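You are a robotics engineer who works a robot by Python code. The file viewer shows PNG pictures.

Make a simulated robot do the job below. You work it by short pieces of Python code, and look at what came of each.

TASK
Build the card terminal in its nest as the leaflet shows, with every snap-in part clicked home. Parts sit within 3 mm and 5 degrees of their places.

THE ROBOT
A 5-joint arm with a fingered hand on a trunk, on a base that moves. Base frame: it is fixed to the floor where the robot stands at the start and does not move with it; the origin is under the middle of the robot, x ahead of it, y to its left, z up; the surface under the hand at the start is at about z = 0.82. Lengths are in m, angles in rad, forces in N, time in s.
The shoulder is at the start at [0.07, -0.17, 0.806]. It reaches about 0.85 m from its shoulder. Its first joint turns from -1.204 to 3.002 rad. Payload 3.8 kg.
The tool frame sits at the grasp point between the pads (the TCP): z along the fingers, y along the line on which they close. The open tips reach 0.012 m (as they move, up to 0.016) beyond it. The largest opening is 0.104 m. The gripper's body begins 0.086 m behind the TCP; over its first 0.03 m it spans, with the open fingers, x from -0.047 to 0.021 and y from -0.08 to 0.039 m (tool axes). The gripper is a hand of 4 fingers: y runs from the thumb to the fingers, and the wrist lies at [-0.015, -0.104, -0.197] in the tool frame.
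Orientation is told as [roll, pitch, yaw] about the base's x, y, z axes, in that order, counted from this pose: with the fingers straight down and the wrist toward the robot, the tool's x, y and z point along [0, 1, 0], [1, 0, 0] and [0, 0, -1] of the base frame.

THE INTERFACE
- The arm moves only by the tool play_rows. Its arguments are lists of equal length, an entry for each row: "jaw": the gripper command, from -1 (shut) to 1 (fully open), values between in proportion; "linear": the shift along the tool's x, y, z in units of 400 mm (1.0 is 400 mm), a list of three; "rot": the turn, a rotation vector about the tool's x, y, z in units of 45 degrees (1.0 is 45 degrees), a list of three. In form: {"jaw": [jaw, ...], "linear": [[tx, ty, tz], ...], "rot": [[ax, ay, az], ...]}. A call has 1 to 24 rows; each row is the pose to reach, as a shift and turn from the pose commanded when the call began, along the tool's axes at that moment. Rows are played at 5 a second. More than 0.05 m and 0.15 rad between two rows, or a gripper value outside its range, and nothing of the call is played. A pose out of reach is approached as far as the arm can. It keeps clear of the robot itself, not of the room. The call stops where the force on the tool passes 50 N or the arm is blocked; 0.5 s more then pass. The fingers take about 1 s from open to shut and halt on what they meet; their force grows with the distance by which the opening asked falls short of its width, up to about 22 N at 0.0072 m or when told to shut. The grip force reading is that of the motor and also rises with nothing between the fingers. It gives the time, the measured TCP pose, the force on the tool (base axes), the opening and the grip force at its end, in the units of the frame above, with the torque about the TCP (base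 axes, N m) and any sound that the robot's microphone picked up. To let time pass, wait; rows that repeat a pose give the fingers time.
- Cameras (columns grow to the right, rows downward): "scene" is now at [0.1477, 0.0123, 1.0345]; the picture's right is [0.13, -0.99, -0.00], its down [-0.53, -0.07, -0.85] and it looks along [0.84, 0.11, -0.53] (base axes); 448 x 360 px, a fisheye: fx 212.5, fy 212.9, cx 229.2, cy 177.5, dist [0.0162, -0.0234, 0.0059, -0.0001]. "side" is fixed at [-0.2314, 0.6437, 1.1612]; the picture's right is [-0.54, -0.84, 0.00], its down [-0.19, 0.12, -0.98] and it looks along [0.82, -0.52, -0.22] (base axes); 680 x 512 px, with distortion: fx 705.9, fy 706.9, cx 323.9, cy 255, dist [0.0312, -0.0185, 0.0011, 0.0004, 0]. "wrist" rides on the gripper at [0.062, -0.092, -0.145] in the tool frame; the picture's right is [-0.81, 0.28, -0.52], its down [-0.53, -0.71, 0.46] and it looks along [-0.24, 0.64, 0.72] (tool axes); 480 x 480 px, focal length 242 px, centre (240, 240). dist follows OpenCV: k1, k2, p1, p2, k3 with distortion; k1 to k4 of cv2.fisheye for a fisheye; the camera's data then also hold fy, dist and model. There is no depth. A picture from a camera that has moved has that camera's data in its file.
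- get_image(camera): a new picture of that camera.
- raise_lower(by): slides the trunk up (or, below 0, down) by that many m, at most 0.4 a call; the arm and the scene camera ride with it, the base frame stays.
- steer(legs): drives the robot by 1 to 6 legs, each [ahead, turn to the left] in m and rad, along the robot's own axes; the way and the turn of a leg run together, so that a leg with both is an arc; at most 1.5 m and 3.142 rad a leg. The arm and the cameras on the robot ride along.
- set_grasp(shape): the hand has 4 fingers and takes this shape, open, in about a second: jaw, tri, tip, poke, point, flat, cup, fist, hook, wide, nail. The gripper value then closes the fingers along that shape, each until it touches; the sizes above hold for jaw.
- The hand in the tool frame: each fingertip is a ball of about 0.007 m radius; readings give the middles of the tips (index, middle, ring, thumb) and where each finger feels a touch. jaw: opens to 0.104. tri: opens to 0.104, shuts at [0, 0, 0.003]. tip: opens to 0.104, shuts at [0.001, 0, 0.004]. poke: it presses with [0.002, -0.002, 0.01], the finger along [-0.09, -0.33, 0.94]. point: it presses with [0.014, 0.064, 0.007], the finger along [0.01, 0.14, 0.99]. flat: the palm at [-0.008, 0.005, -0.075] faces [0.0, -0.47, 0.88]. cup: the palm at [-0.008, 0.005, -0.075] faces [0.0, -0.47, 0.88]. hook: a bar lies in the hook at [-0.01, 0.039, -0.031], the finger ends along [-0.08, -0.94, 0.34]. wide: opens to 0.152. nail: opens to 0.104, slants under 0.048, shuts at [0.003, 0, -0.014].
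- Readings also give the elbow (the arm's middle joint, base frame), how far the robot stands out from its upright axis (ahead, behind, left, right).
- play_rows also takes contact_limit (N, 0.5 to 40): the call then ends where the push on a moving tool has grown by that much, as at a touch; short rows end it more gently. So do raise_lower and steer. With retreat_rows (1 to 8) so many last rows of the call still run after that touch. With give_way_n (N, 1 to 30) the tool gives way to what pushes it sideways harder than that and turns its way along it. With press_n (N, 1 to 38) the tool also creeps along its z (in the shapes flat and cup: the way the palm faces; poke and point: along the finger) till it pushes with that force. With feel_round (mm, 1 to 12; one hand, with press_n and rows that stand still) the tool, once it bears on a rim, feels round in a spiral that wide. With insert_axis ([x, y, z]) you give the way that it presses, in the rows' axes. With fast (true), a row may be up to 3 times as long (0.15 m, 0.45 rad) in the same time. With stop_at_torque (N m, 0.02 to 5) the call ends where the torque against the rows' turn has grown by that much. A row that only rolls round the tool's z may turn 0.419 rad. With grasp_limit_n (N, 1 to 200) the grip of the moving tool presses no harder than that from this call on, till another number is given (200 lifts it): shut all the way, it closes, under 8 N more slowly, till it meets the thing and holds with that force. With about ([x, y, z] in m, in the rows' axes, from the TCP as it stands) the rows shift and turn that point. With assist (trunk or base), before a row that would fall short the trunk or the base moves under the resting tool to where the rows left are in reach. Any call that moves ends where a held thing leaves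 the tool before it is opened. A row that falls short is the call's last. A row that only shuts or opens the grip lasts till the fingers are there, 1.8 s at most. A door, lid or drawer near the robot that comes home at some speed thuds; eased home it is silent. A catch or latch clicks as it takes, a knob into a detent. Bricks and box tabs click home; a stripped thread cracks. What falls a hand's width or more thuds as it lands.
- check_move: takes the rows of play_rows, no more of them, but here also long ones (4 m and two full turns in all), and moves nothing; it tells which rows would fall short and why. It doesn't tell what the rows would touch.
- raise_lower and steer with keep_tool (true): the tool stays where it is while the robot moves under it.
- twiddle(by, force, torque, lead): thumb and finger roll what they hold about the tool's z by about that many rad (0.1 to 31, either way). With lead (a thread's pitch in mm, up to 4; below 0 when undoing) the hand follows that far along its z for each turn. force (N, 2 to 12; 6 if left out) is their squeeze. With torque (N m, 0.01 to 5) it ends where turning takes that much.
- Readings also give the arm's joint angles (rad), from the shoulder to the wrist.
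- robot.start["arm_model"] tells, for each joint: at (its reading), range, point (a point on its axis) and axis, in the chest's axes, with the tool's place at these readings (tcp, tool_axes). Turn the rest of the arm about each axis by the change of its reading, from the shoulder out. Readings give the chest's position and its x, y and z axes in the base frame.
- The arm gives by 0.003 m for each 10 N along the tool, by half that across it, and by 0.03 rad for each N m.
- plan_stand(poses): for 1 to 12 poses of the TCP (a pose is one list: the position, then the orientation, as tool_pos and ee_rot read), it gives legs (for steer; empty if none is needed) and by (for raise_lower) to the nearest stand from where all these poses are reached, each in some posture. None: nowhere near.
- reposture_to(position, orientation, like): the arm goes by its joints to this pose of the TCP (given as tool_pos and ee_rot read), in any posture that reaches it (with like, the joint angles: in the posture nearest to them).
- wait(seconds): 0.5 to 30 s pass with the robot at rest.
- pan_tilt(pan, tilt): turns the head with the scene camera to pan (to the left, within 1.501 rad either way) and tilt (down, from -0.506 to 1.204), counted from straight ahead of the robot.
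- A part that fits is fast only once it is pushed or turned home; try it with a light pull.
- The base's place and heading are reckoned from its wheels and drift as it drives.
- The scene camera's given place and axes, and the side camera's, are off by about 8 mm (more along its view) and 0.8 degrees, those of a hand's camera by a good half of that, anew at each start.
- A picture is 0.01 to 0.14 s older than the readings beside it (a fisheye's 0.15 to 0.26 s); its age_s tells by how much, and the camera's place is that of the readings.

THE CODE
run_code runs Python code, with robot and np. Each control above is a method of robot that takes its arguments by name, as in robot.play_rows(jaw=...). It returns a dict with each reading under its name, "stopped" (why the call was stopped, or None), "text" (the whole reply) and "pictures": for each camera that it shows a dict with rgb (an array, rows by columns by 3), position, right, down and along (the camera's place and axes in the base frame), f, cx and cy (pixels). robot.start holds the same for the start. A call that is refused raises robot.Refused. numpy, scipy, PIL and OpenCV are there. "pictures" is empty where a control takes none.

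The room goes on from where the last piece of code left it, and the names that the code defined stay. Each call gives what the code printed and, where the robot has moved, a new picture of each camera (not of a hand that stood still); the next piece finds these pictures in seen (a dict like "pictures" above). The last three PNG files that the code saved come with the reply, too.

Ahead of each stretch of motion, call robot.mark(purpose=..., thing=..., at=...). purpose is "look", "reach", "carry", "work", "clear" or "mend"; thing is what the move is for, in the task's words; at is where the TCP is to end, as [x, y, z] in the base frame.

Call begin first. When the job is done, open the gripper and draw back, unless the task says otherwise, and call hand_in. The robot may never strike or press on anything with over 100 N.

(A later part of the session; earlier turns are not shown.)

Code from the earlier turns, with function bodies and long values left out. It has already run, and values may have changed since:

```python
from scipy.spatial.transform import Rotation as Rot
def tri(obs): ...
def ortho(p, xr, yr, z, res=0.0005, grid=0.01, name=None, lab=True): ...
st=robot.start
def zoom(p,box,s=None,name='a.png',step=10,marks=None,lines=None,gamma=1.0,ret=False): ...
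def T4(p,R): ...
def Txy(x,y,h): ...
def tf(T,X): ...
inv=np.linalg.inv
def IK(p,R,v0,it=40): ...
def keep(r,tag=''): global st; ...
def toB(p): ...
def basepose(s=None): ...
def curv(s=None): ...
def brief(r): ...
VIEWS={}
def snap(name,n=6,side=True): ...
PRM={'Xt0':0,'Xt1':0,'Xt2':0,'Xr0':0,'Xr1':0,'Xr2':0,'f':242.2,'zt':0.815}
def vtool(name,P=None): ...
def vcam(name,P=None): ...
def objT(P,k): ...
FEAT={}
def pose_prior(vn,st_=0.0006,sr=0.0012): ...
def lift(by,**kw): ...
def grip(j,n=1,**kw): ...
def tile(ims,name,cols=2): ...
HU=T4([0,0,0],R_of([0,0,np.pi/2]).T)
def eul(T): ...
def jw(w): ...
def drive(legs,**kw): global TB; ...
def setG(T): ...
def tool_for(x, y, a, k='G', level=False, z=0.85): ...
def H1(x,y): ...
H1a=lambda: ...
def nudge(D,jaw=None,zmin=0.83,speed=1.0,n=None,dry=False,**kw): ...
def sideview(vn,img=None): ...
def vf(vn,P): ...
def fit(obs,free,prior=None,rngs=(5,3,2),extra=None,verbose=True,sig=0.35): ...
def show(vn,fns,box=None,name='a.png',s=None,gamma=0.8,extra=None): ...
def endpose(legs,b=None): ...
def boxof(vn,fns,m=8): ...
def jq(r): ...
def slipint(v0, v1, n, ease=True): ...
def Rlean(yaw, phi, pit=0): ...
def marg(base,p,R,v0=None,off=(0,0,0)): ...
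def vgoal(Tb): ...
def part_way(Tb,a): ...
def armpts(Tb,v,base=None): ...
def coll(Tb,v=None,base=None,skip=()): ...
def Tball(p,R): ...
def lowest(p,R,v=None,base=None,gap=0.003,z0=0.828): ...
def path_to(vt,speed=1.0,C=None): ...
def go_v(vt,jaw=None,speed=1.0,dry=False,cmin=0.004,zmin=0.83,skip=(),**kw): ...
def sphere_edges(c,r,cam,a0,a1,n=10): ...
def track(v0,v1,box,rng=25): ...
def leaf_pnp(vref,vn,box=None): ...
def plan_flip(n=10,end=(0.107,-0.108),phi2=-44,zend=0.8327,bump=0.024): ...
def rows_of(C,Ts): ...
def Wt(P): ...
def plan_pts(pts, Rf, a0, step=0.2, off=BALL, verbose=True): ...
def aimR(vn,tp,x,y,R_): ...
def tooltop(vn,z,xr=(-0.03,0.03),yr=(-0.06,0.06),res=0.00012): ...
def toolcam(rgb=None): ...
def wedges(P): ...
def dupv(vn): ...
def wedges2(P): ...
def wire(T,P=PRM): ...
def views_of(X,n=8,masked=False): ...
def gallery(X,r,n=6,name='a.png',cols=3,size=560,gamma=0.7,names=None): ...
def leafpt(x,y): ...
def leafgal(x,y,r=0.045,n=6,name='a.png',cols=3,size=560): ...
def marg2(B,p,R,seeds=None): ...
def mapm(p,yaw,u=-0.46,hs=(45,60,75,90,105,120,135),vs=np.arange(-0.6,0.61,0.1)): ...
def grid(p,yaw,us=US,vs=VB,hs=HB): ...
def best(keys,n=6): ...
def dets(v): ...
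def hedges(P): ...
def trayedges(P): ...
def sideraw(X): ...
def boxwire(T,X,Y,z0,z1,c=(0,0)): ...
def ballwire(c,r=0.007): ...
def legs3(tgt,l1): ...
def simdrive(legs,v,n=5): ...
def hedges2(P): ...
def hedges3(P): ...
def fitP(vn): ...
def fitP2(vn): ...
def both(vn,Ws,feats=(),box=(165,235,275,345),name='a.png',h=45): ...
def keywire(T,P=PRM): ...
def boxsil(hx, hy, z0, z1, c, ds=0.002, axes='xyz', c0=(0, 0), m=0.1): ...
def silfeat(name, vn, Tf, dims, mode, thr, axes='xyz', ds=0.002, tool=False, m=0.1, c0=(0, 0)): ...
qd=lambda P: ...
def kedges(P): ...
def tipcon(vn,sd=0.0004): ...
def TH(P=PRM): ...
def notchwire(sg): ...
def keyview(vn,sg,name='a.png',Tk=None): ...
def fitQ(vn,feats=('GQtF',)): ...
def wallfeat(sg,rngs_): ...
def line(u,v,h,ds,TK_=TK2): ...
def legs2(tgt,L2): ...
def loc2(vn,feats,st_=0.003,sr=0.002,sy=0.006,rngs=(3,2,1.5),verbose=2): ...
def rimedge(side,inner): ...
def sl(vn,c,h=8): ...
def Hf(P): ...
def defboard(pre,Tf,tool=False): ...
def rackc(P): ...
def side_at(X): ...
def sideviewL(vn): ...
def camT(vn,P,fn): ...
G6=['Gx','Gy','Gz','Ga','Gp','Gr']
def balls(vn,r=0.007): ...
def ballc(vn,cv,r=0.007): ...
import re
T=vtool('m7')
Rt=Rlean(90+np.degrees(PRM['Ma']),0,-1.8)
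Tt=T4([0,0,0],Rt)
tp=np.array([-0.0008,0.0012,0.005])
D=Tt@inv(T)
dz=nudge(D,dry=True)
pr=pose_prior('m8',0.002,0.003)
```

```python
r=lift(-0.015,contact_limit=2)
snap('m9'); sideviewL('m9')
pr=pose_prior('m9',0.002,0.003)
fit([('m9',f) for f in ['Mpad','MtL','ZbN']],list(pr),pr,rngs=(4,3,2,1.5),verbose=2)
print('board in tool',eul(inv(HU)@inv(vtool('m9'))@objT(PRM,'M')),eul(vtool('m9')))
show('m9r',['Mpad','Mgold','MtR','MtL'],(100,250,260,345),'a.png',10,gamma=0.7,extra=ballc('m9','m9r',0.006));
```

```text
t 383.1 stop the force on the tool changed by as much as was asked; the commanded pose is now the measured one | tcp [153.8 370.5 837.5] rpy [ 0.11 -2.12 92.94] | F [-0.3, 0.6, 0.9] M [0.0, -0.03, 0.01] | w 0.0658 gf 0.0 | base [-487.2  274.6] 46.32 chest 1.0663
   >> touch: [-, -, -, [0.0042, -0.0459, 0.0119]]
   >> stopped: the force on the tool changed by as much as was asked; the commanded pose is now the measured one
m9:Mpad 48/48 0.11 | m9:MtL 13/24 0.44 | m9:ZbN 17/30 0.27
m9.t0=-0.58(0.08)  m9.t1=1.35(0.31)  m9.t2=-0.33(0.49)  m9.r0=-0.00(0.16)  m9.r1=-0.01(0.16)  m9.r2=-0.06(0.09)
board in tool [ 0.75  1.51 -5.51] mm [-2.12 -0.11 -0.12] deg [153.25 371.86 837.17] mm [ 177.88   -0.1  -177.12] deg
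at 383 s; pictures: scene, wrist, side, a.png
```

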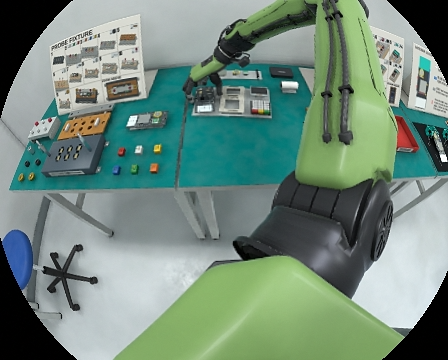

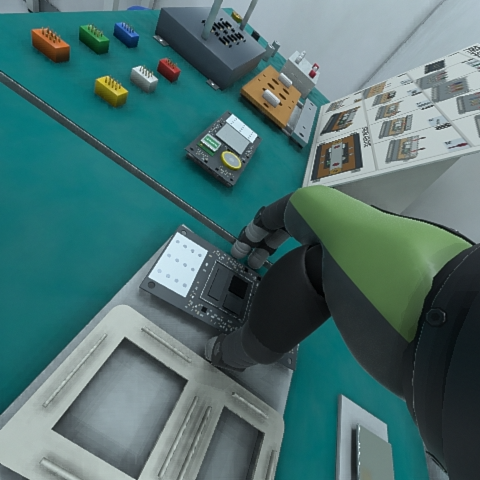

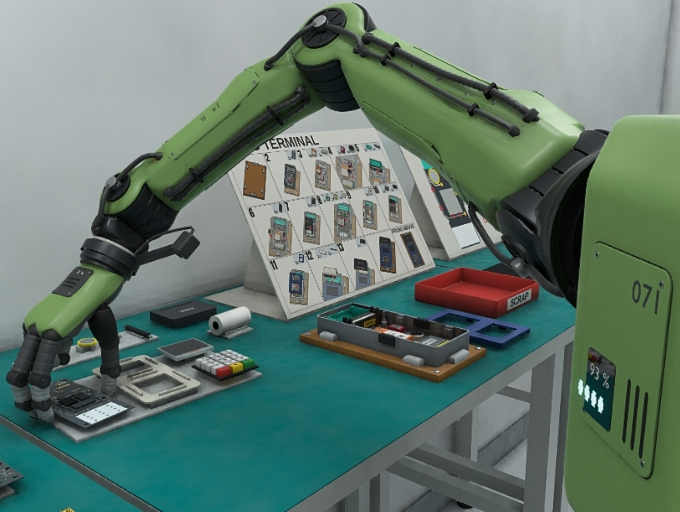

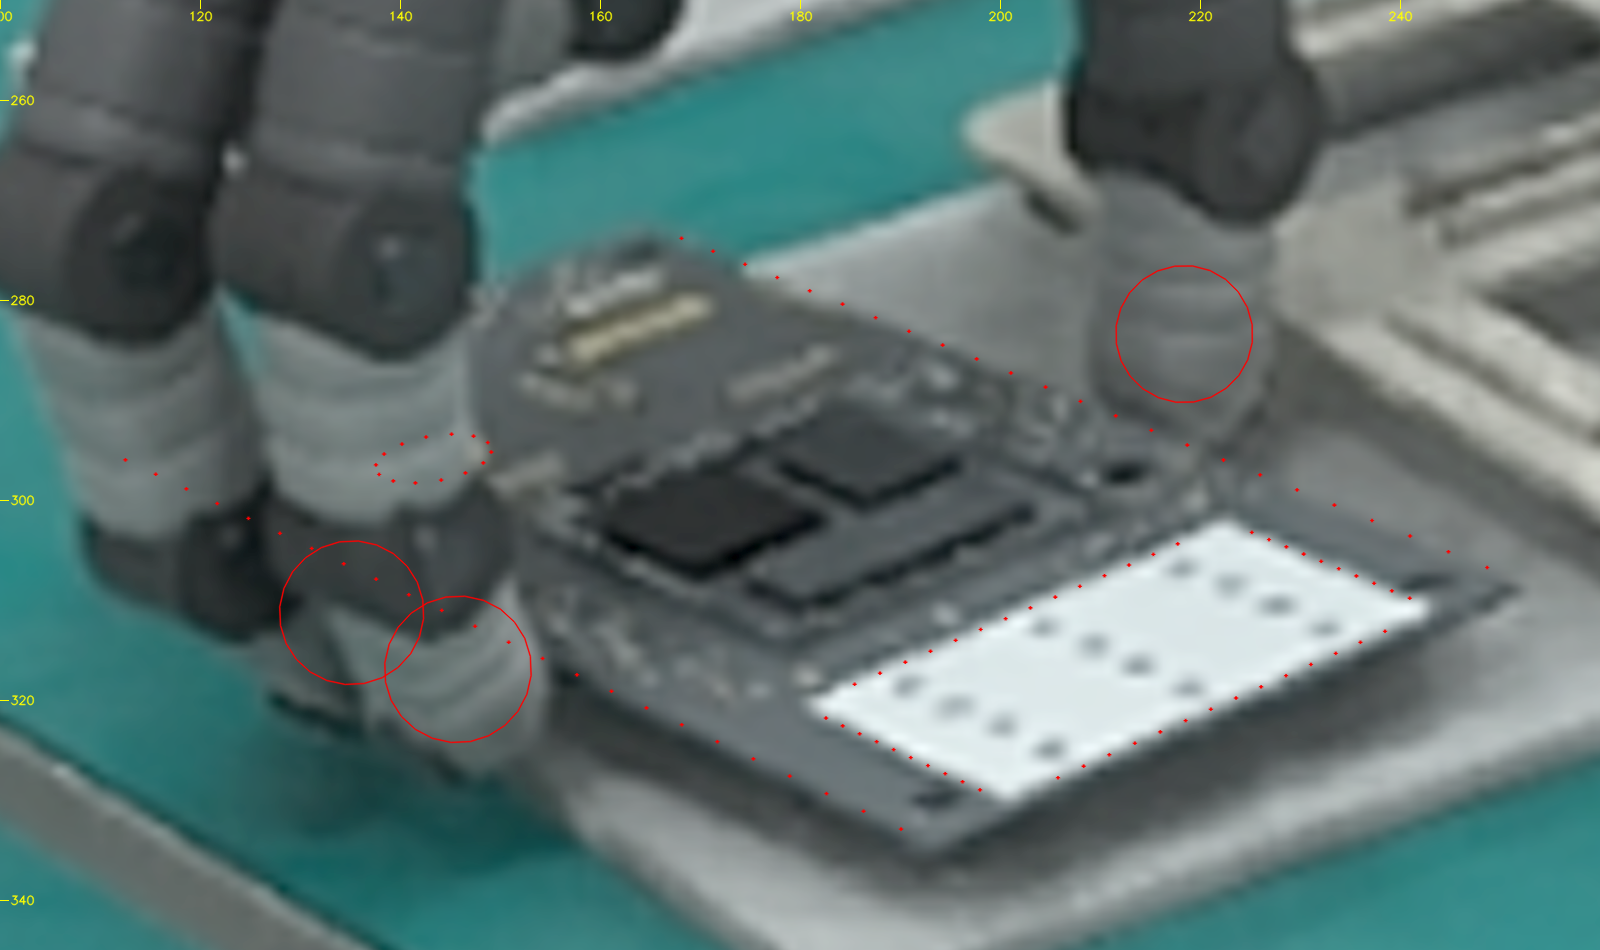

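```python
def touches(r=None):
    m=re.search(r'touch: (.*)',(r or st)['text'])
    return eval(m.group(1).replace('-,','None,').replace('-]','None]')) if m else [None]*4
r=grip(-1,grasp_limit_n=3)
for i in range(2):
    tt=touches()
    if any(t is not None and t[2]<-0.001 for t in tt[:2]): print('slipping'); grip(jw(0.066),n=3); break
    r=keep(robot.wait(seconds=0.5),'wait'); brief(r); print(r['fingertips'])
snap('m10',n=2); sideviewL('m10');
```

```text
t 384.4 stop None | tcp [153.6 370.4 837.5] rpy [ 0.11 -2.12 92.94] | F [0.6, -0.5, 2.2] M [-0.05, -0.03, 0.03] | w 0.0575 gf 2.5 | base [-487.   274.3] 46.33 chest 1.0664
   >> mean force: [0.08, -0.31, 1.08]
   >> touch: [[0.0082, 0.0277, 0.0043], [-0.0089, 0.0276, 0.0051], -, [0.0008, -0.0361, 0.0061]]
   >> joints allow a turn about the tool's z of: [0.0, 0.0]
   tips [[0.0079, 0.0336, 0.0037], [-0.0095, 0.0339, 0.0039], [-0.0247, -0.0071, -0.0595], [-0.0002, -0.0379, 0.0032]]
t 384.9 stop None | tcp [153.6 370.5 837.5] rpy [ 0.11 -2.12 92.94] | F [-0.2, -1.7, 1.4] M [-0.1, 0.0, -0.03] | w 0.0575 gf 2.8 | base [-486.9  274.2] 46.33 chest 1.0664
   >> mean force: [-0.2, -0.67, 1.59]
   >> touch: [[0.0079, 0.0276, 0.0053], [-0.0082, 0.0281, 0.0045], -, [0.0008, -0.036, 0.0062]]
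[[0.0079, 0.0336, 0.0037], [-0.0095, 0.0339, 0.0039], [-0.0256, -0.0065, -0.0603], [-0.0002, -0.0379, 0.0032]]
t 385.4 stop None | tcp [153.6 370.5 837.5] rpy [ 0.11 -2.12 92.94] | F [-0.5, -0.5, 0.8] M [-0.04, 0.0, 0.01] | w 0.0575 gf 3.5 | base [-487.   274.1] 46.34 chest 1.0664
   >> mean force: [0.19, -0.96, 1.67]
   >> touch: [[0.0083, 0.028, 0.0049], [-0.0087, 0.0284, 0.0053], -, [0.0007, -0.0346, 0.0059]]
[[0.0079, 0.0336, 0.0037], [-0.0095, 0.0339, 0.0039], [-0.0256, -0.0065, -0.0603], [-0.0002, -0.0379, 0.0032]]
at 385 s; pictures: scene, wrist, side
```

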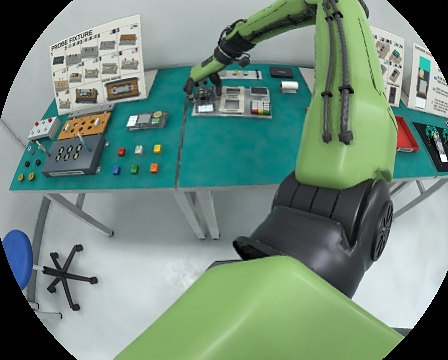

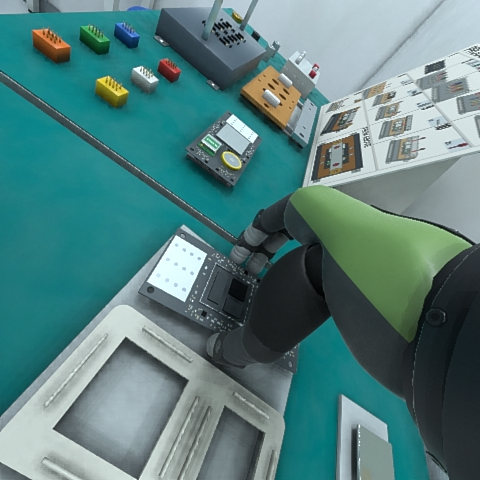

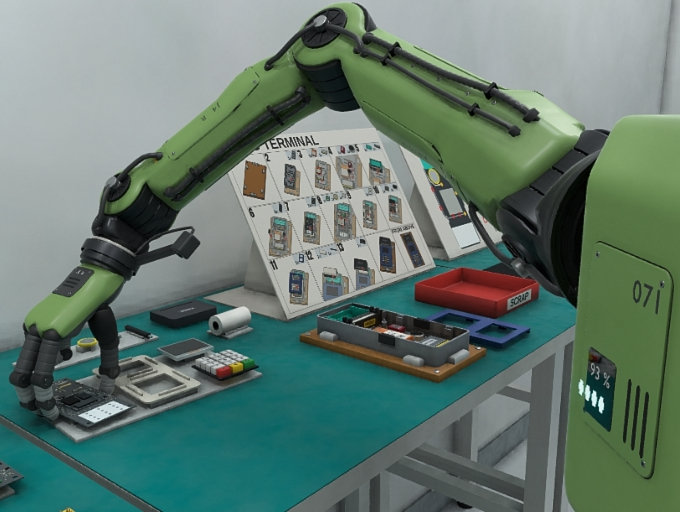

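```python
robot.mark(purpose='carry',thing='main board',at=list(toB([-0.03,0.0,0.866])))
lift(0.006,contact_limit=6)
r=keep(robot.wait(seconds=0.6),'wait'); brief(r); print(r['fingertips'])
snap('m11',n=2); sideviewL('m11');
```

```text
t 386.4 stop None | tcp [153.9 371.1 841.8] rpy [ 0.17 -2.23 92.83] | F [-0.5, 0.7, -0.8] M [-0.03, 0.02, -0.02] | w 0.0567 gf 2.8 | base [-486.9  274. ] 46.33 chest 1.0724
   >> touch: [[0.0085, 0.0283, 0.0063], [-0.0082, 0.0279, 0.0048], -, [0.0003, -0.0321, 0.003]]
t 387.0 stop None | tcp [153.5 371.2 842.1] rpy [ 0.17 -2.23 92.83] | F [-0.2, -0.5, -0.5] M [0.0, -0.01, 0.03] | w 0.0567 gf 3.0 | base [-486.9  274. ] 46.33 chest 1.0724
   >> mean force: [0.22, 0.08, -0.27]
   >> touch: [[0.0084, 0.0279, 0.0062], [-0.0088, 0.0276, 0.0055], -, [0.0001, -0.0319, 0.0029]]
[[0.0079, 0.0336, 0.0037], [-0.0095, 0.0339, 0.0039], [-0.0256, -0.0065, -0.0603], [-0.0002, -0.0379, 0.0032]]
at 387 s; pictures: scene, wrist, side
```

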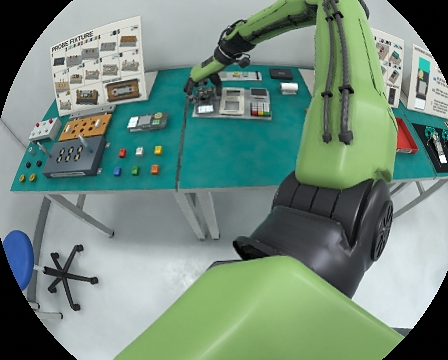

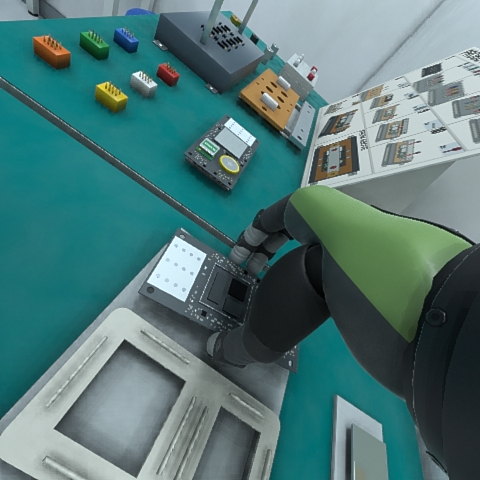

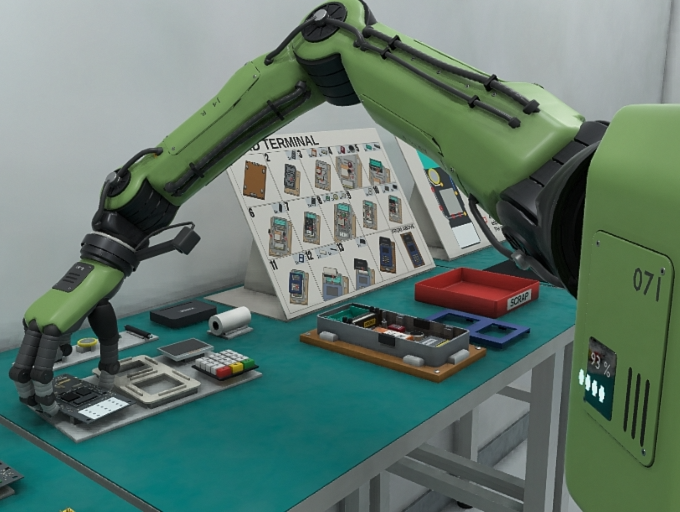

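```python
r=keep(robot.wait(seconds=2),'wait'); brief(r); print(r['fingertips'])
snap('m12',n=2); sideviewL('m12')
setG(inv(HU)@inv(vtool('m9'))@objT(PRM,'M')); PRM['Gy']-=0.002
for v_ in ['m10','m11','m12']:
    for k in pose_prior(v_): PRM[k]=PRM[k.replace(v_,'m9')]
    fit([(v_,'GMpad'),(v_+'r','GMpad'),(v_,'GMtL')],G6,rngs=(3,2,1.5),verbose=2)
```

```text
t 389.0 stop None | tcp [153.5 371.2 842. ] rpy [ 0.17 -2.23 92.83] | F [-0.8, -0.3, 0.3] M [0.0, -0.01, -0.02] | w 0.0567 gf 2.9 | base [-486.9  274. ] 46.32 chest 1.0724
   >> mean force: [-0.28, 0.02, -0.48]
   >> touch: [[0.0087, 0.028, 0.0062], [-0.0095, 0.0277, 0.005], -, [0.0006, -0.0318, 0.0032]]
[[0.0079, 0.0336, 0.0037], [-0.0095, 0.0339, 0.0039], [-0.0256, -0.0065, -0.0603], [-0.0002, -0.0379, 0.0032]]
m10:GMpad 48/48 0.12 | m10r:GMpad 48/48 0.17 | m10:GMtL 4/24 0.45
Gx=1.49(0.08)  Gy=-1.26(0.29)  Gz=-4.86(0.33)  Ga=0.31(0.34)  Gp=-0.75(0.39)  Gr=-2.00(0.27)
m11:GMpad 48/48 0.19 | m11r:GMpad 48/48 0.35 | m11:GMtL 8/24 0.45
Gx=1.39(0.08)  Gy=-1.37(0.29)  Gz=-4.81(0.35)  Ga=0.39(0.35)  Gp=-1.30(0.42)  Gr=-2.83(0.29)
m12:GMpad 48/48 0.19 | m12r:GMpad 48/48 0.36 | m12:GMtL 8/24 0.47
Gx=1.38(0.08)  Gy=-1.41(0.29)  Gz=-4.70(0.35)  Ga=0.38(0.35)  Gp=-1.36(0.41)  Gr=-2.88(0.29)
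at 389 s; pictures: scene, wrist, side
```

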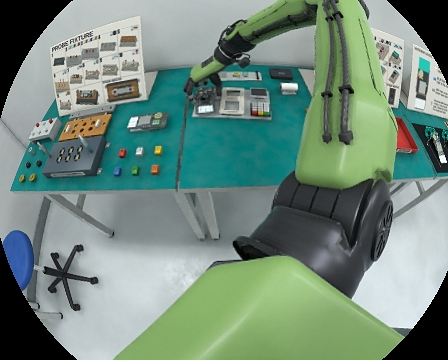

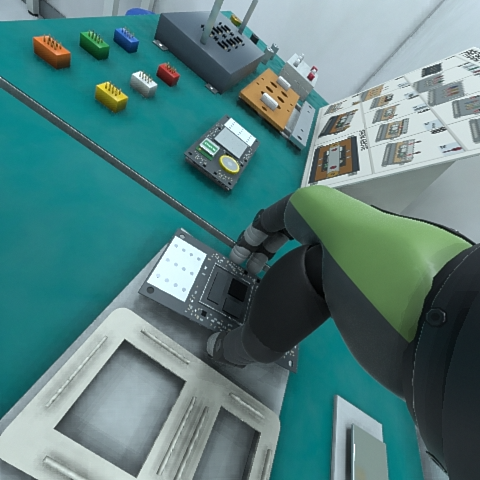

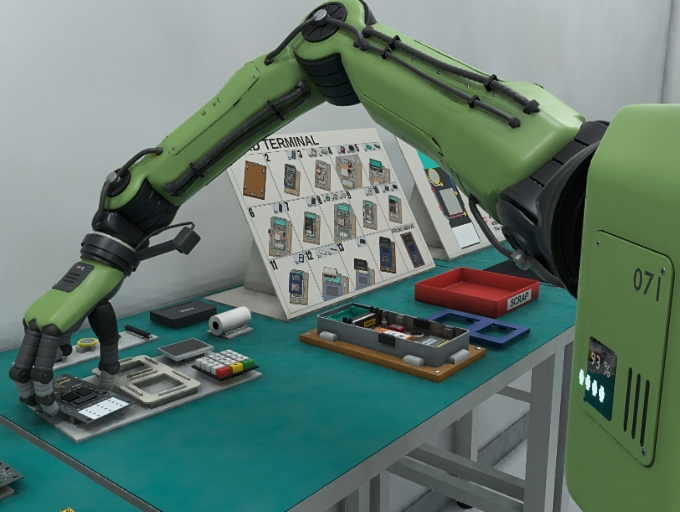

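```python
PRM['Gy']=-0.0018
b=basepose(); e=endpose([[-0.26,0]],b); print(e)
Tp=tool_for(*H1(-0.03,0.0),H1a(),level=True,z=0.882); print(eul(Tp))
A=inv(Txy(e[0],e[1],np.radians(e[2])))@Tp
v=IK(A[:3,3],A[:3,:3],curv()); print(v.round(3),curv().round(3))
go_v(v,dry=True,speed=0.7);
```

```text
(np.float64(-0.6664497560054383), np.float64(0.08594167822326587), np.float64(46.31931448741002))
[-31.26   1.8  886.82] mm [177.13  -1.38 179.25] deg
[-0.942  1.751  1.286  0.76   1.163  1.268] [-0.702  2.166  1.517  0.644  1.569  1.072]
rows 11 z min 0.6916 max 0.8344 end 0.6916 (-0.0247, 'mat', 18) every row is in reach
at 389 s; pictures: scene, wrist, side
```

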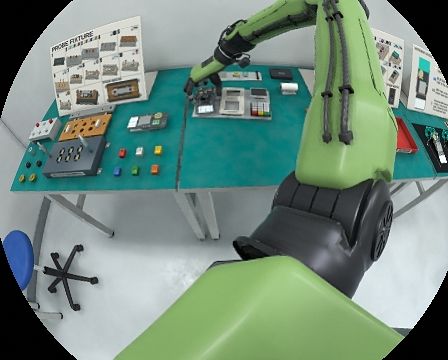

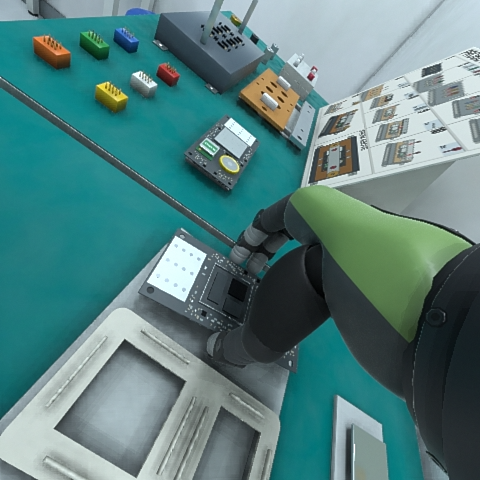

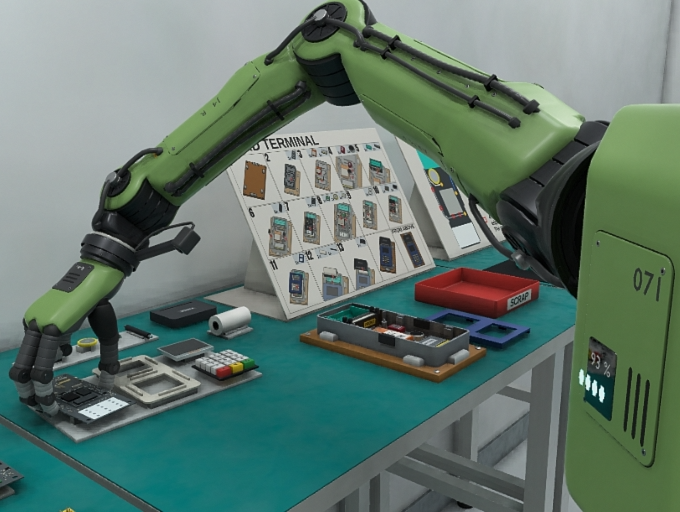

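```python
e=endpose([[-0.253,0]],b); A=inv(Txy(e[0],e[1],np.radians(e[2])))@tool_for(*H1(-0.03,0.0),H1a(),level=True,z=0.882)
v=IK(A[:3,3],A[:3,:3],curv())
r=lift(v[5]-curv()[5])
assert not r['stopped'] and all(touches()[i] for i in (0,1,3))
r=go_v(v,speed=0.7,zmin=0.875)
assert not r['stopped'] and all(touches()[i] for i in (0,1,3))
r=drive([[-0.26,0]])
snap('m13'); sideview('m13');
```

```text
t 391.9 stop None | tcp [ 152.8  371.4 1043.7] rpy [ 0.11 -2.12 92.77] | F [0.4, 0.0, -1.8] M [-0.01, -0.02, 0.01] | w 0.0567 gf 2.5 | base [-486.9  274. ] 46.31 chest 1.2759
   >> touch: [[0.009, 0.028, 0.0057], [-0.0089, 0.0293, 0.0064], -, [-0.0014, -0.031, 0.0027]]
rows 11 z min 0.8869 max 1.0357 end 0.8869 (0.0409, 'rack', 0) every row is in reach
t 393.8 stop stopped in row 8: the held thing left the tool; the commanded pose is now the measured one | tcp [159.8 280.9 960.5] rpy [ 1.2  -3.15 91.45] | F [-0.3, 0.7, -0.4] M [-0.05, -0.02, -0.04] | w 0.0388 gf 0.0 | base [-487.  274.] 46.32 chest 1.2791
   >> joints allow a turn about the tool's z of: [0.0, 0.0]
   >> heard: thud
   >> stopped in row 8: the held thing left the tool; the commanded pose is now the measured one
Traceback (most recent call last):
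  File "code280", line 6, in <module>
    assert not r['stopped'] and all(touches()[i] for i in (0,1,3))
           ^^^^^^^^^^^^^^^^^^^^^^^^^^^^^^^^^^^^^^^^^^^^^^^^^^^^^^^
AssertionError
at 394 s; pictures: scene, wrist, side
```

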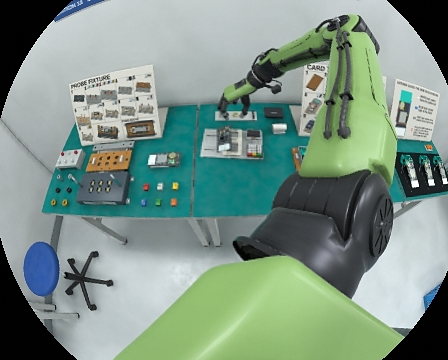

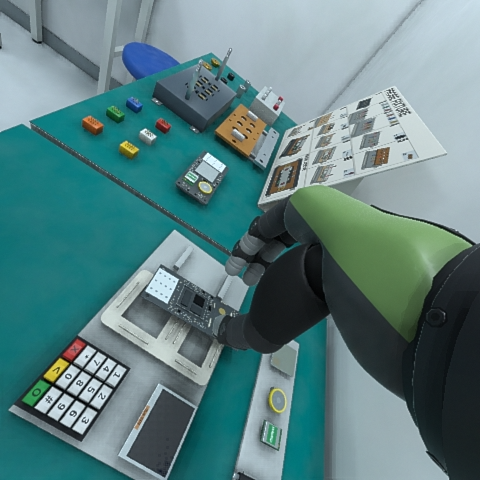

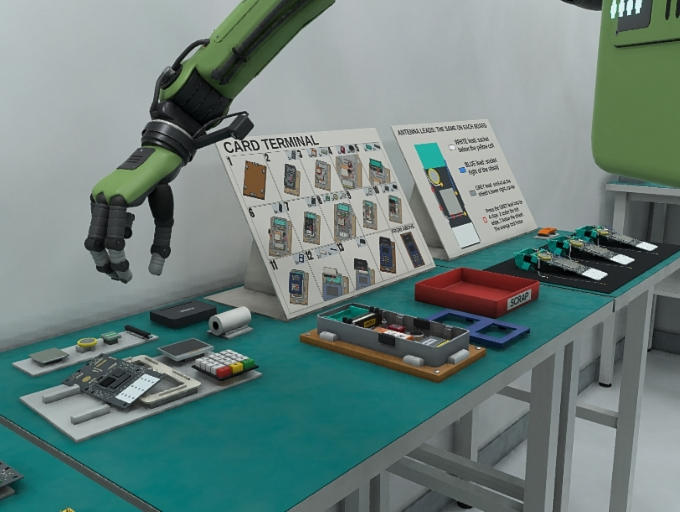

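```python
snap('m13'); sideviewL('m13')
zoom(VIEWS['m13r'],(90,190,430,360),5,'a.png',10,gamma=0.8); zoom(VIEWS['m13'],(80,220,260,400),8,'b.png',10,gamma=0.8);
print(st['text'])
```

```text
time: 393.8
tool_pos: [0.5386, 0.4119, 0.9605]
ee_rot: [0.021, -0.055, 1.933]
ft_force: [-0.3, 0.7, -0.4]
moment: [-0.05, -0.02, -0.04]
gripper_width: 0.0388
grip_force: 0.0
shape: tri
fingertips: [[0.0085, 0.0245, 0.0037], [-0.0089, 0.0252, 0.0042], [-0.025, -0.0068, -0.0552], [-0.0004, -0.028, 0.0025]]
joint angles: [-0.84, 1.936, 0.0, 1.395, 0.0, 0.702, 1.339]
elbow: [0.4444, 0.1538, 1.3353]
joints allow a turn about the tool's z of: [0.0, 0.0]
trunk travel left (down, up): [-0.731, 0.209]
robot x, y, heading: [-0.0715, 0.191, 1.147]
stands out: [0.507, 0.272, 0.309, 0.619]
chest position: [-0.0729, 0.194, 1.2791]
chest axes: [[0.4129, 0.9108, -0.0009], [-0.9108, 0.4129, -0.0012], [-0.0007, 0.0013, 1.0]]
head pan, tilt: [-0.852, 1.051]
heard: thud
stopped in row 8: the held thing left the tool; the commanded pose is now the measured one
at 395 s; pictures: a.png, b.png
```

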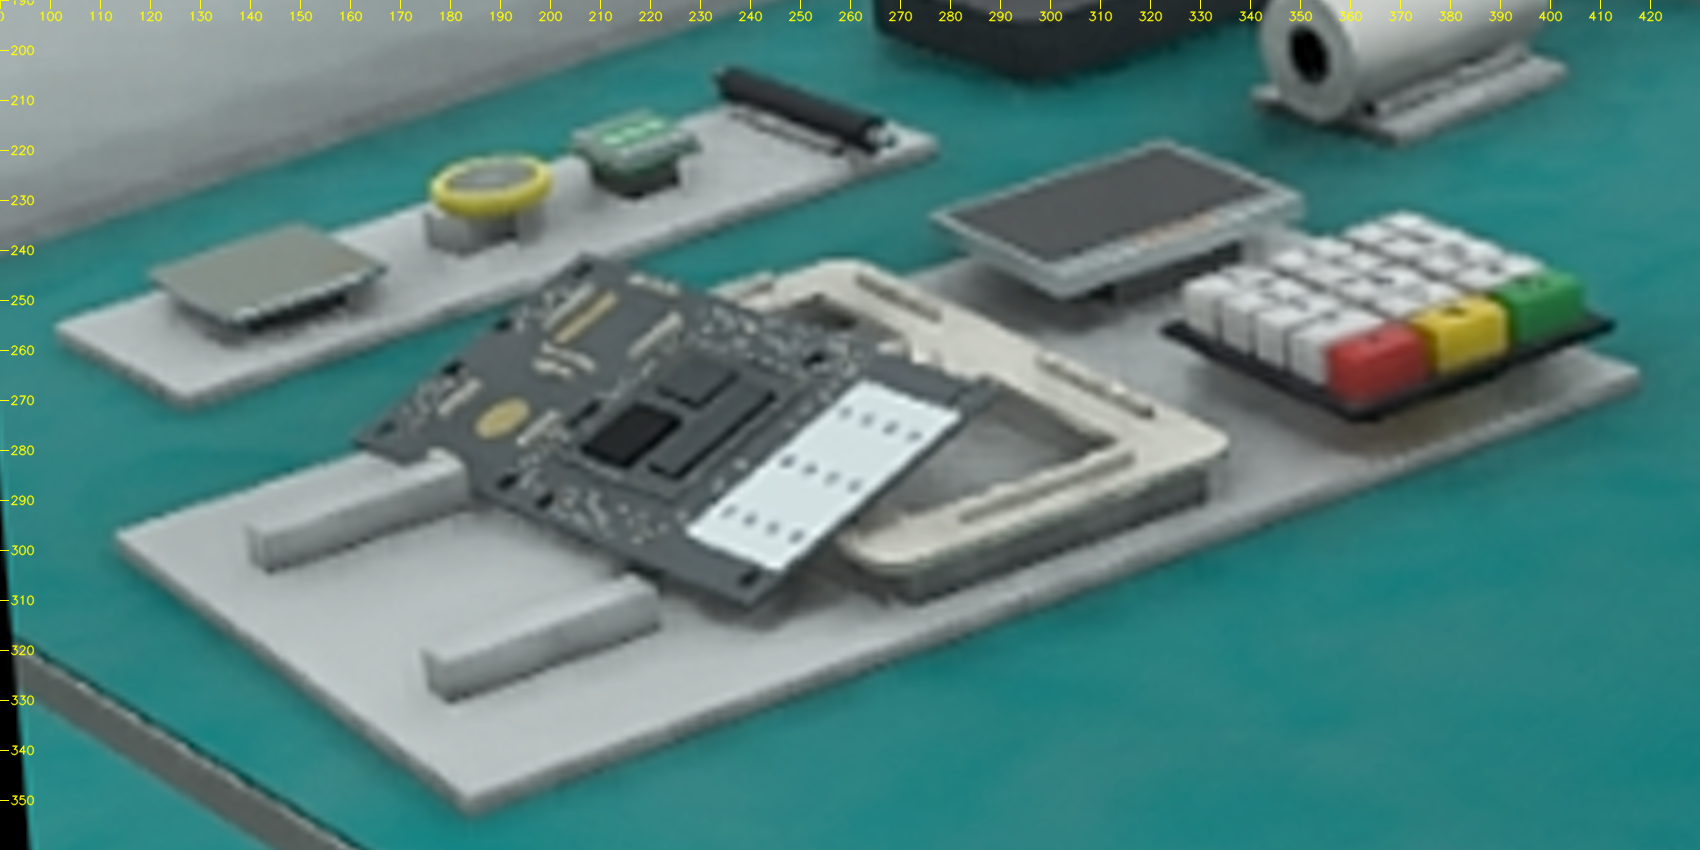

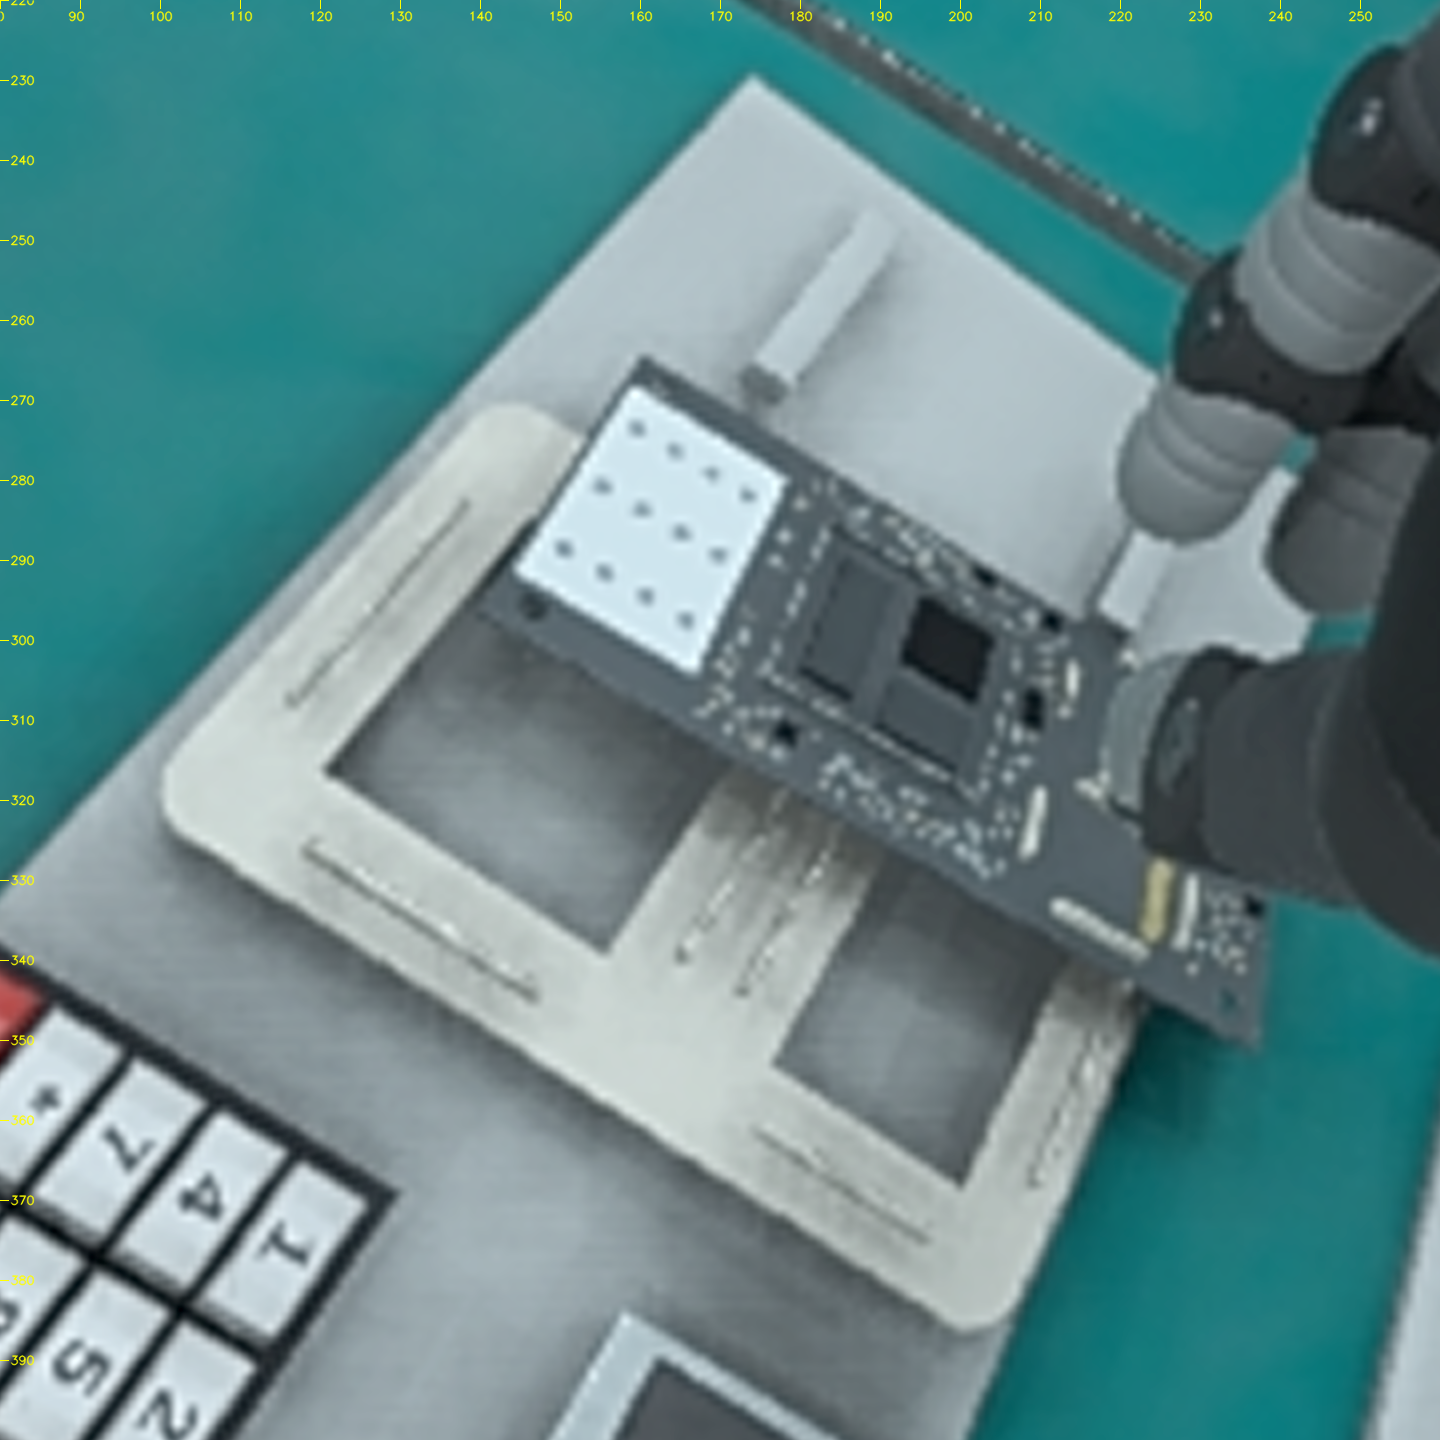

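```python
def rcam(vn):
    T=camT(vn,PRM,'Mpad'); return {'rgb':VIEWS[vn]['rgb'],'position':T[:3,3],'right':T[:3,0],'down':T[:3,1],'along':T[:3,2],'f':vf(vn,PRM),'cx':239.5,'cy':239.5,'T':T}
pr=pose_prior('m13',0.002,0.003)
FEAT['ZtL']=(FEAT['ZtL'][0],np.array([1.0,0,0]),8)
fit([('m13',f) for f in ['ZbN','ZtL','ZtF']],list(pr),pr,rngs=(4,3,2),verbose=2)
cw,cs=rcam('m13'),rcam('m13r')
pts={'padNL':((159.3,268.3),(245.5,304.3)),'padFL':((178.5,280.3),(227,296.3)),'padFR':((167.2,304.3),(262,265.7)),'padNR':((144,291.3),(282.5,272.3)),'cNL':((160.3,264.3),(239.5,310.8)),'cFR':((237,351.5),(207,240.7)),'cNR':((139.3,296),(289,266))}
loc_={'padNL':(-0.062,0.022),'padFL':(-0.034,0.022),'padFR':(-0.034,-0.022),'padNR':(-0.062,-0.022),'cNL':(-0.064,0.03),'cFR':(0.064,-0.03),'cNR':(-0.064,-0.03)}
X=[];Y=[]
for k,(a_,b_) in pts.items():
    x,e=tri([(cw,a_),(cs,b_)]); print(k,(x*1000).round(1),np.round(e,1).tolist()); X.append(x); Y.append([*loc_[k],0])
X=np.array(X);Y=np.array(Y); R_,_=Rot.align_vectors(X-X.mean(0),Y-Y.mean(0)); t_=X.mean(0)-R_.apply(Y.mean(0)); e_=R_.as_euler('xyz')
PRM.update({'Mx':t_[0],'My':t_[1],'Mz':t_[2],'Mr':e_[0],'Mp':e_[1],'Ma':e_[2]})
M6=['Mx','My','Mz','Ma','Mp','Mr']
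fit([('m13','Mpad'),('m13r','Mpad'),('m13r','Mgold'),('m13','MtL'),('m13','MtR'),('m13r','MtF'),('m13','MtF')],M6,rngs=(2,1.5),verbose=2)
print((tf(objT(PRM,'M'),np.array([[-.064,.03,0],[.064,.03,0],[.064,-.03,0],[-.064,-.03,0]]))*1000).round(1))
show('m13r',['Mpad','Mgold','MtL','MtR','MtF','MbN'],(130,230,340,340),'a.png',8); show('m13',['Mpad','Mgold','MtL','MtR','MtF','MbN','ZtL','ZbN','ZtF'],(80,220,260,400),'b.png',7);
```

```text
m13:ZbN 22/30 0.05 | m13:ZtL 22/30 0.05 | m13:ZtF 16/30 0.18
m13.t0=0.86(0.44)  m13.t1=-0.35(0.83)  m13.t2=-0.14(0.51)  m13.r0=0.00(0.16)  m13.r1=-0.02(0.16)  m13.r2=-0.06(0.11)
padNL [103.8 339.3 831.3] [[-0.3, 0.1], [-0.4, -0.1]]
padFL [131.7 338.7 830.4] [[-0.3, 0.1], [-0.5, -0.2]]
padFR [132.3 298.3 844.9] [[-0.2, 0.1], [-0.2, -0.1]]
padNR [103.6 298.  846.1] [[-0.2, 0.1], [-0.2, -0.1]]
cNL [102.3 346.7 828.4] [[-0.1, 0.0], [-0.2, -0.0]]
cFR [230.9 290.3 842.5] [[-0.1, 0.0], [-0.1, -0.1]]
cNR [102.7 290.3 849.4] [[0.5, -0.2], [0.6, 0.1]]
m13:Mpad 48/48 0.21 | m13r:Mpad 48/48 0.28 | m13r:Mgold 14/14 0.24 | m13:MtL 1/24 0.05 | m13:MtR 18/24 0.36 | m13r:MtF 12/12 0.59 | m13:MtF 2/12 0.88
Mx=165.70(0.13)  My=318.73(0.15)  Mz=835.80(0.12)  Ma=-0.02(0.18)  Mp=2.21(0.13)  Mr=-18.87(0.30)
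[[101.4 347.1 828.6]
 [229.3 347.1 823.6]
 [230.  290.3 843. ]
 [102.1 290.4 848. ]]
at 395 s; pictures: a.png, b.png
```

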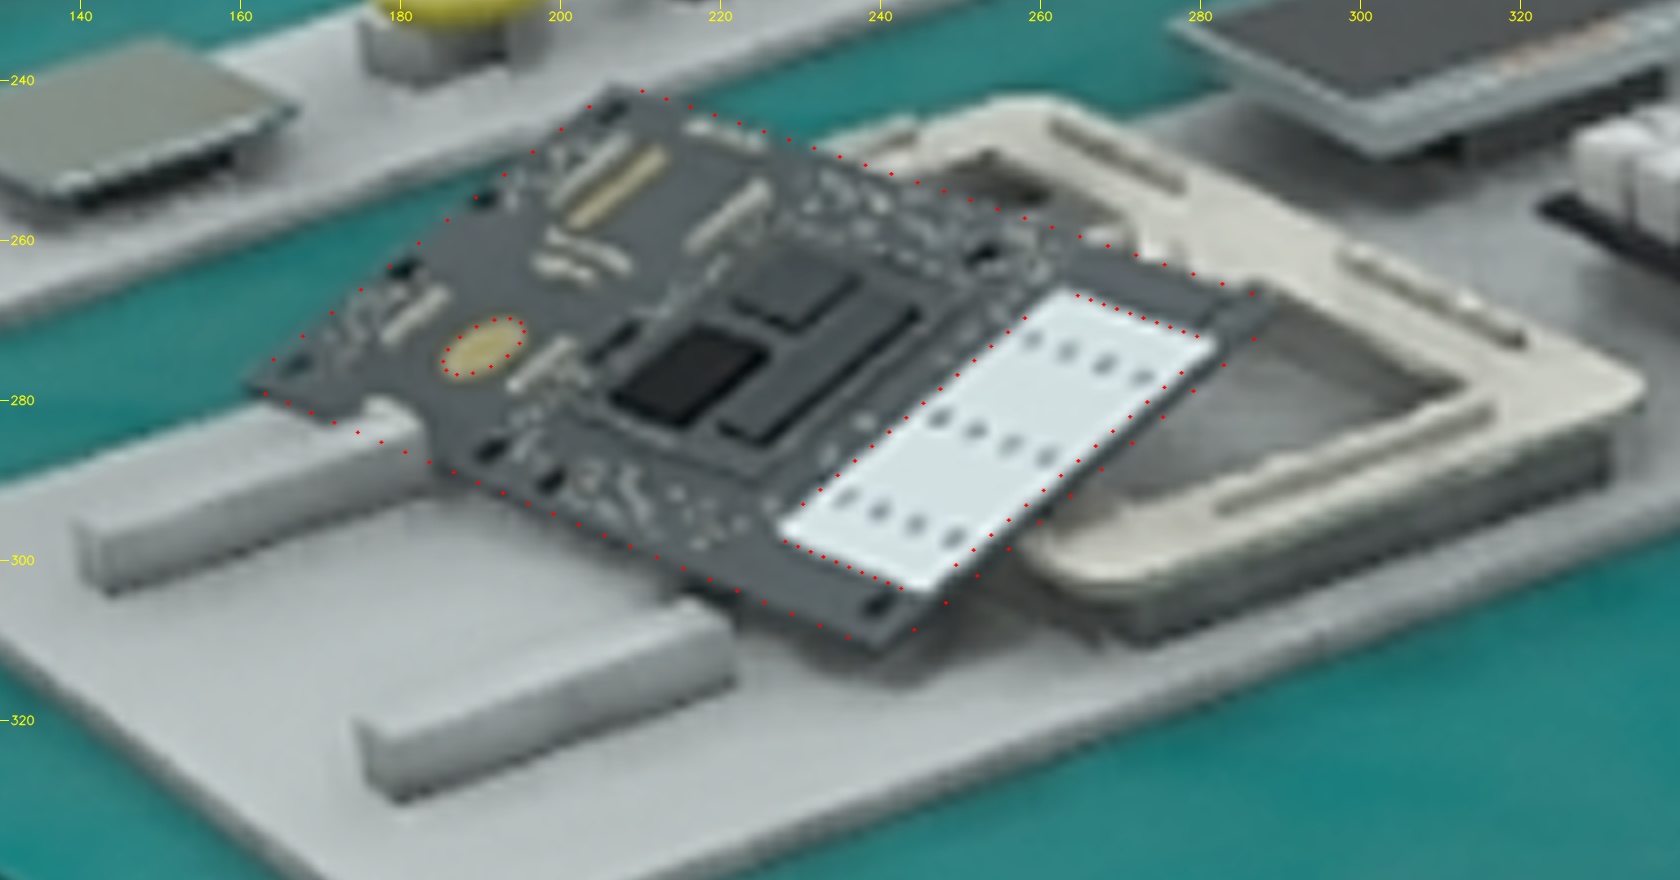

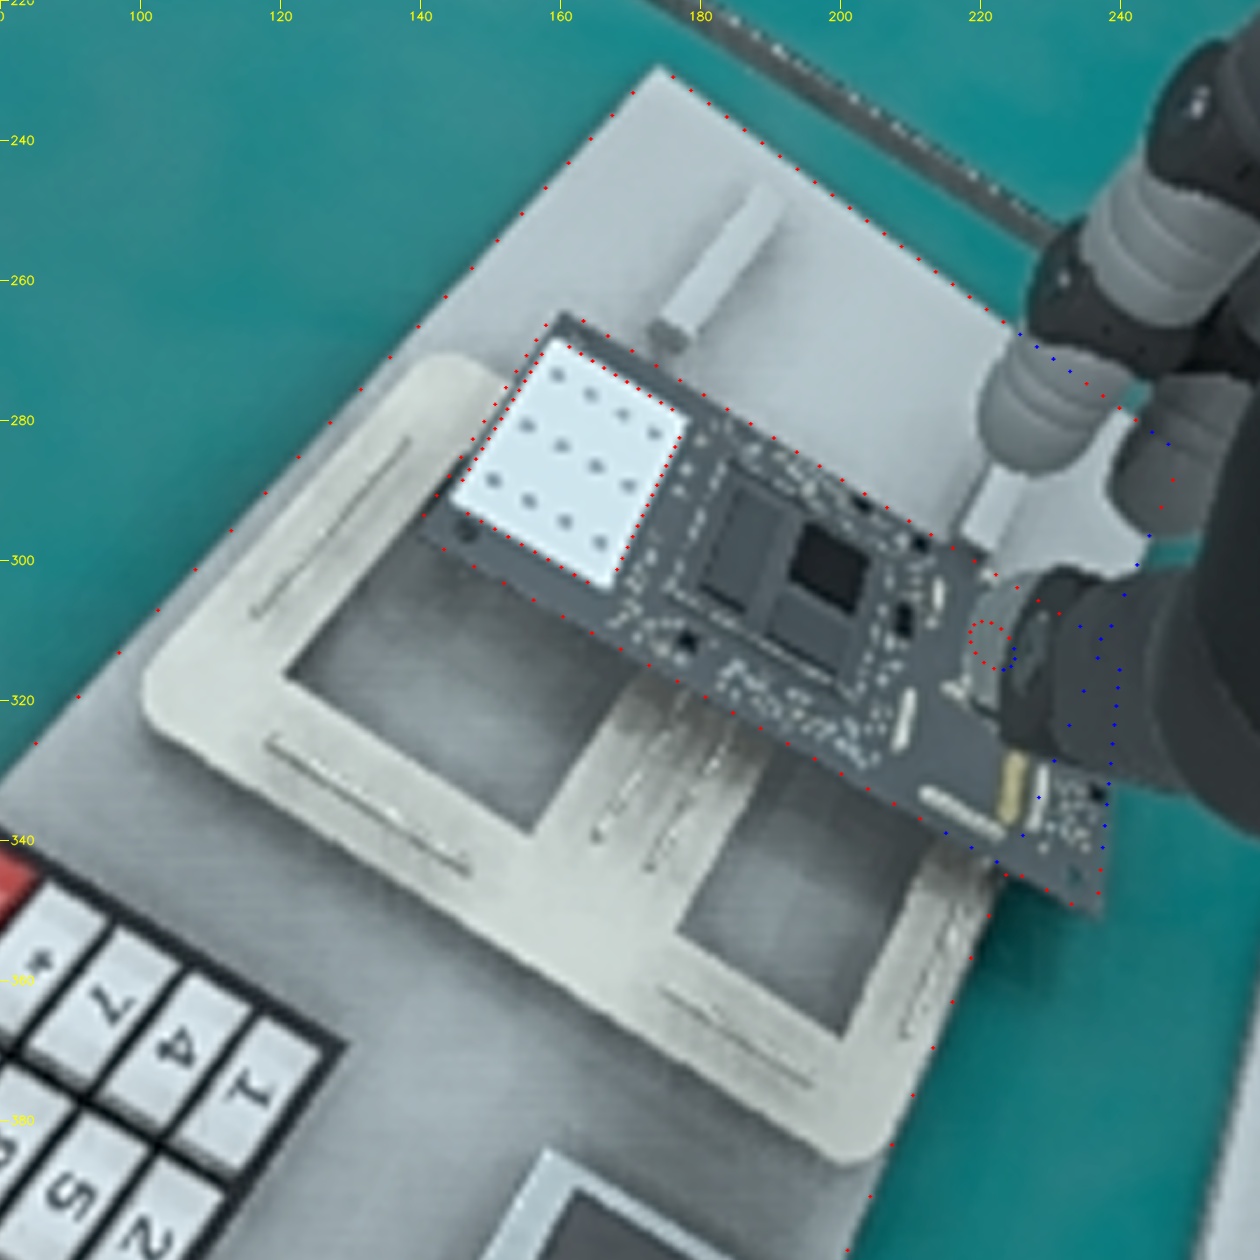

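```python
o=[ortho(vcam(v_),(0.07,0.245),(0.235,0.41),0.8340,res=0.0002) for v_ in ['m9','m13']]
tile(o,'a.png',2)
# bars, by triangulation
for k,(a_,b_) in {'nearbar top L near':((188.5,245.5),(178.5,323.3)),'nearbar top R near':((174,265.3),(222,308)),'nearbar top R far':((179.3,267.8),(216.5,305)),'farbar top R near':((217,296),(183,283)),'farbar top R far':((222,299),(178,279.5))}.items():
    x,e=tri([(cw,a_),(cs,b_)]); print(k,(x*1000).round(1),np.round(e,1).tolist())
for k,(a_,b_) in {'win N near-right':((120.5,316.5),(312.5,277.5))}.items():
    x,e=tri([(cw,a_),(cs,b_)]); print(k,(x*1000).round(1),np.round(e,1).tolist())
```

```text
nearbar top L near [120.6 394.9 829.3] [[0.0, -0.0], [0.1, 0.0]]
nearbar top R near [117.2 354.4 829.6] [[-0.5, 0.2], [-0.7, -0.3]]
nearbar top R far [124.6 354.8 830.2] [[-0.5, 0.2], [-0.7, -0.3]]
farbar top R near [186.9 347.7 830.4] [[0.1, -0.0], [0.1, 0.0]]
farbar top R far [194.9 347.4 831.4] [[0.3, -0.1], [0.4, 0.2]]
win N near-right [ 98.5 269.6 832.8] [[0.7, -0.3], [0.8, 0.1]]
at 395 s; pictures: a.png
```

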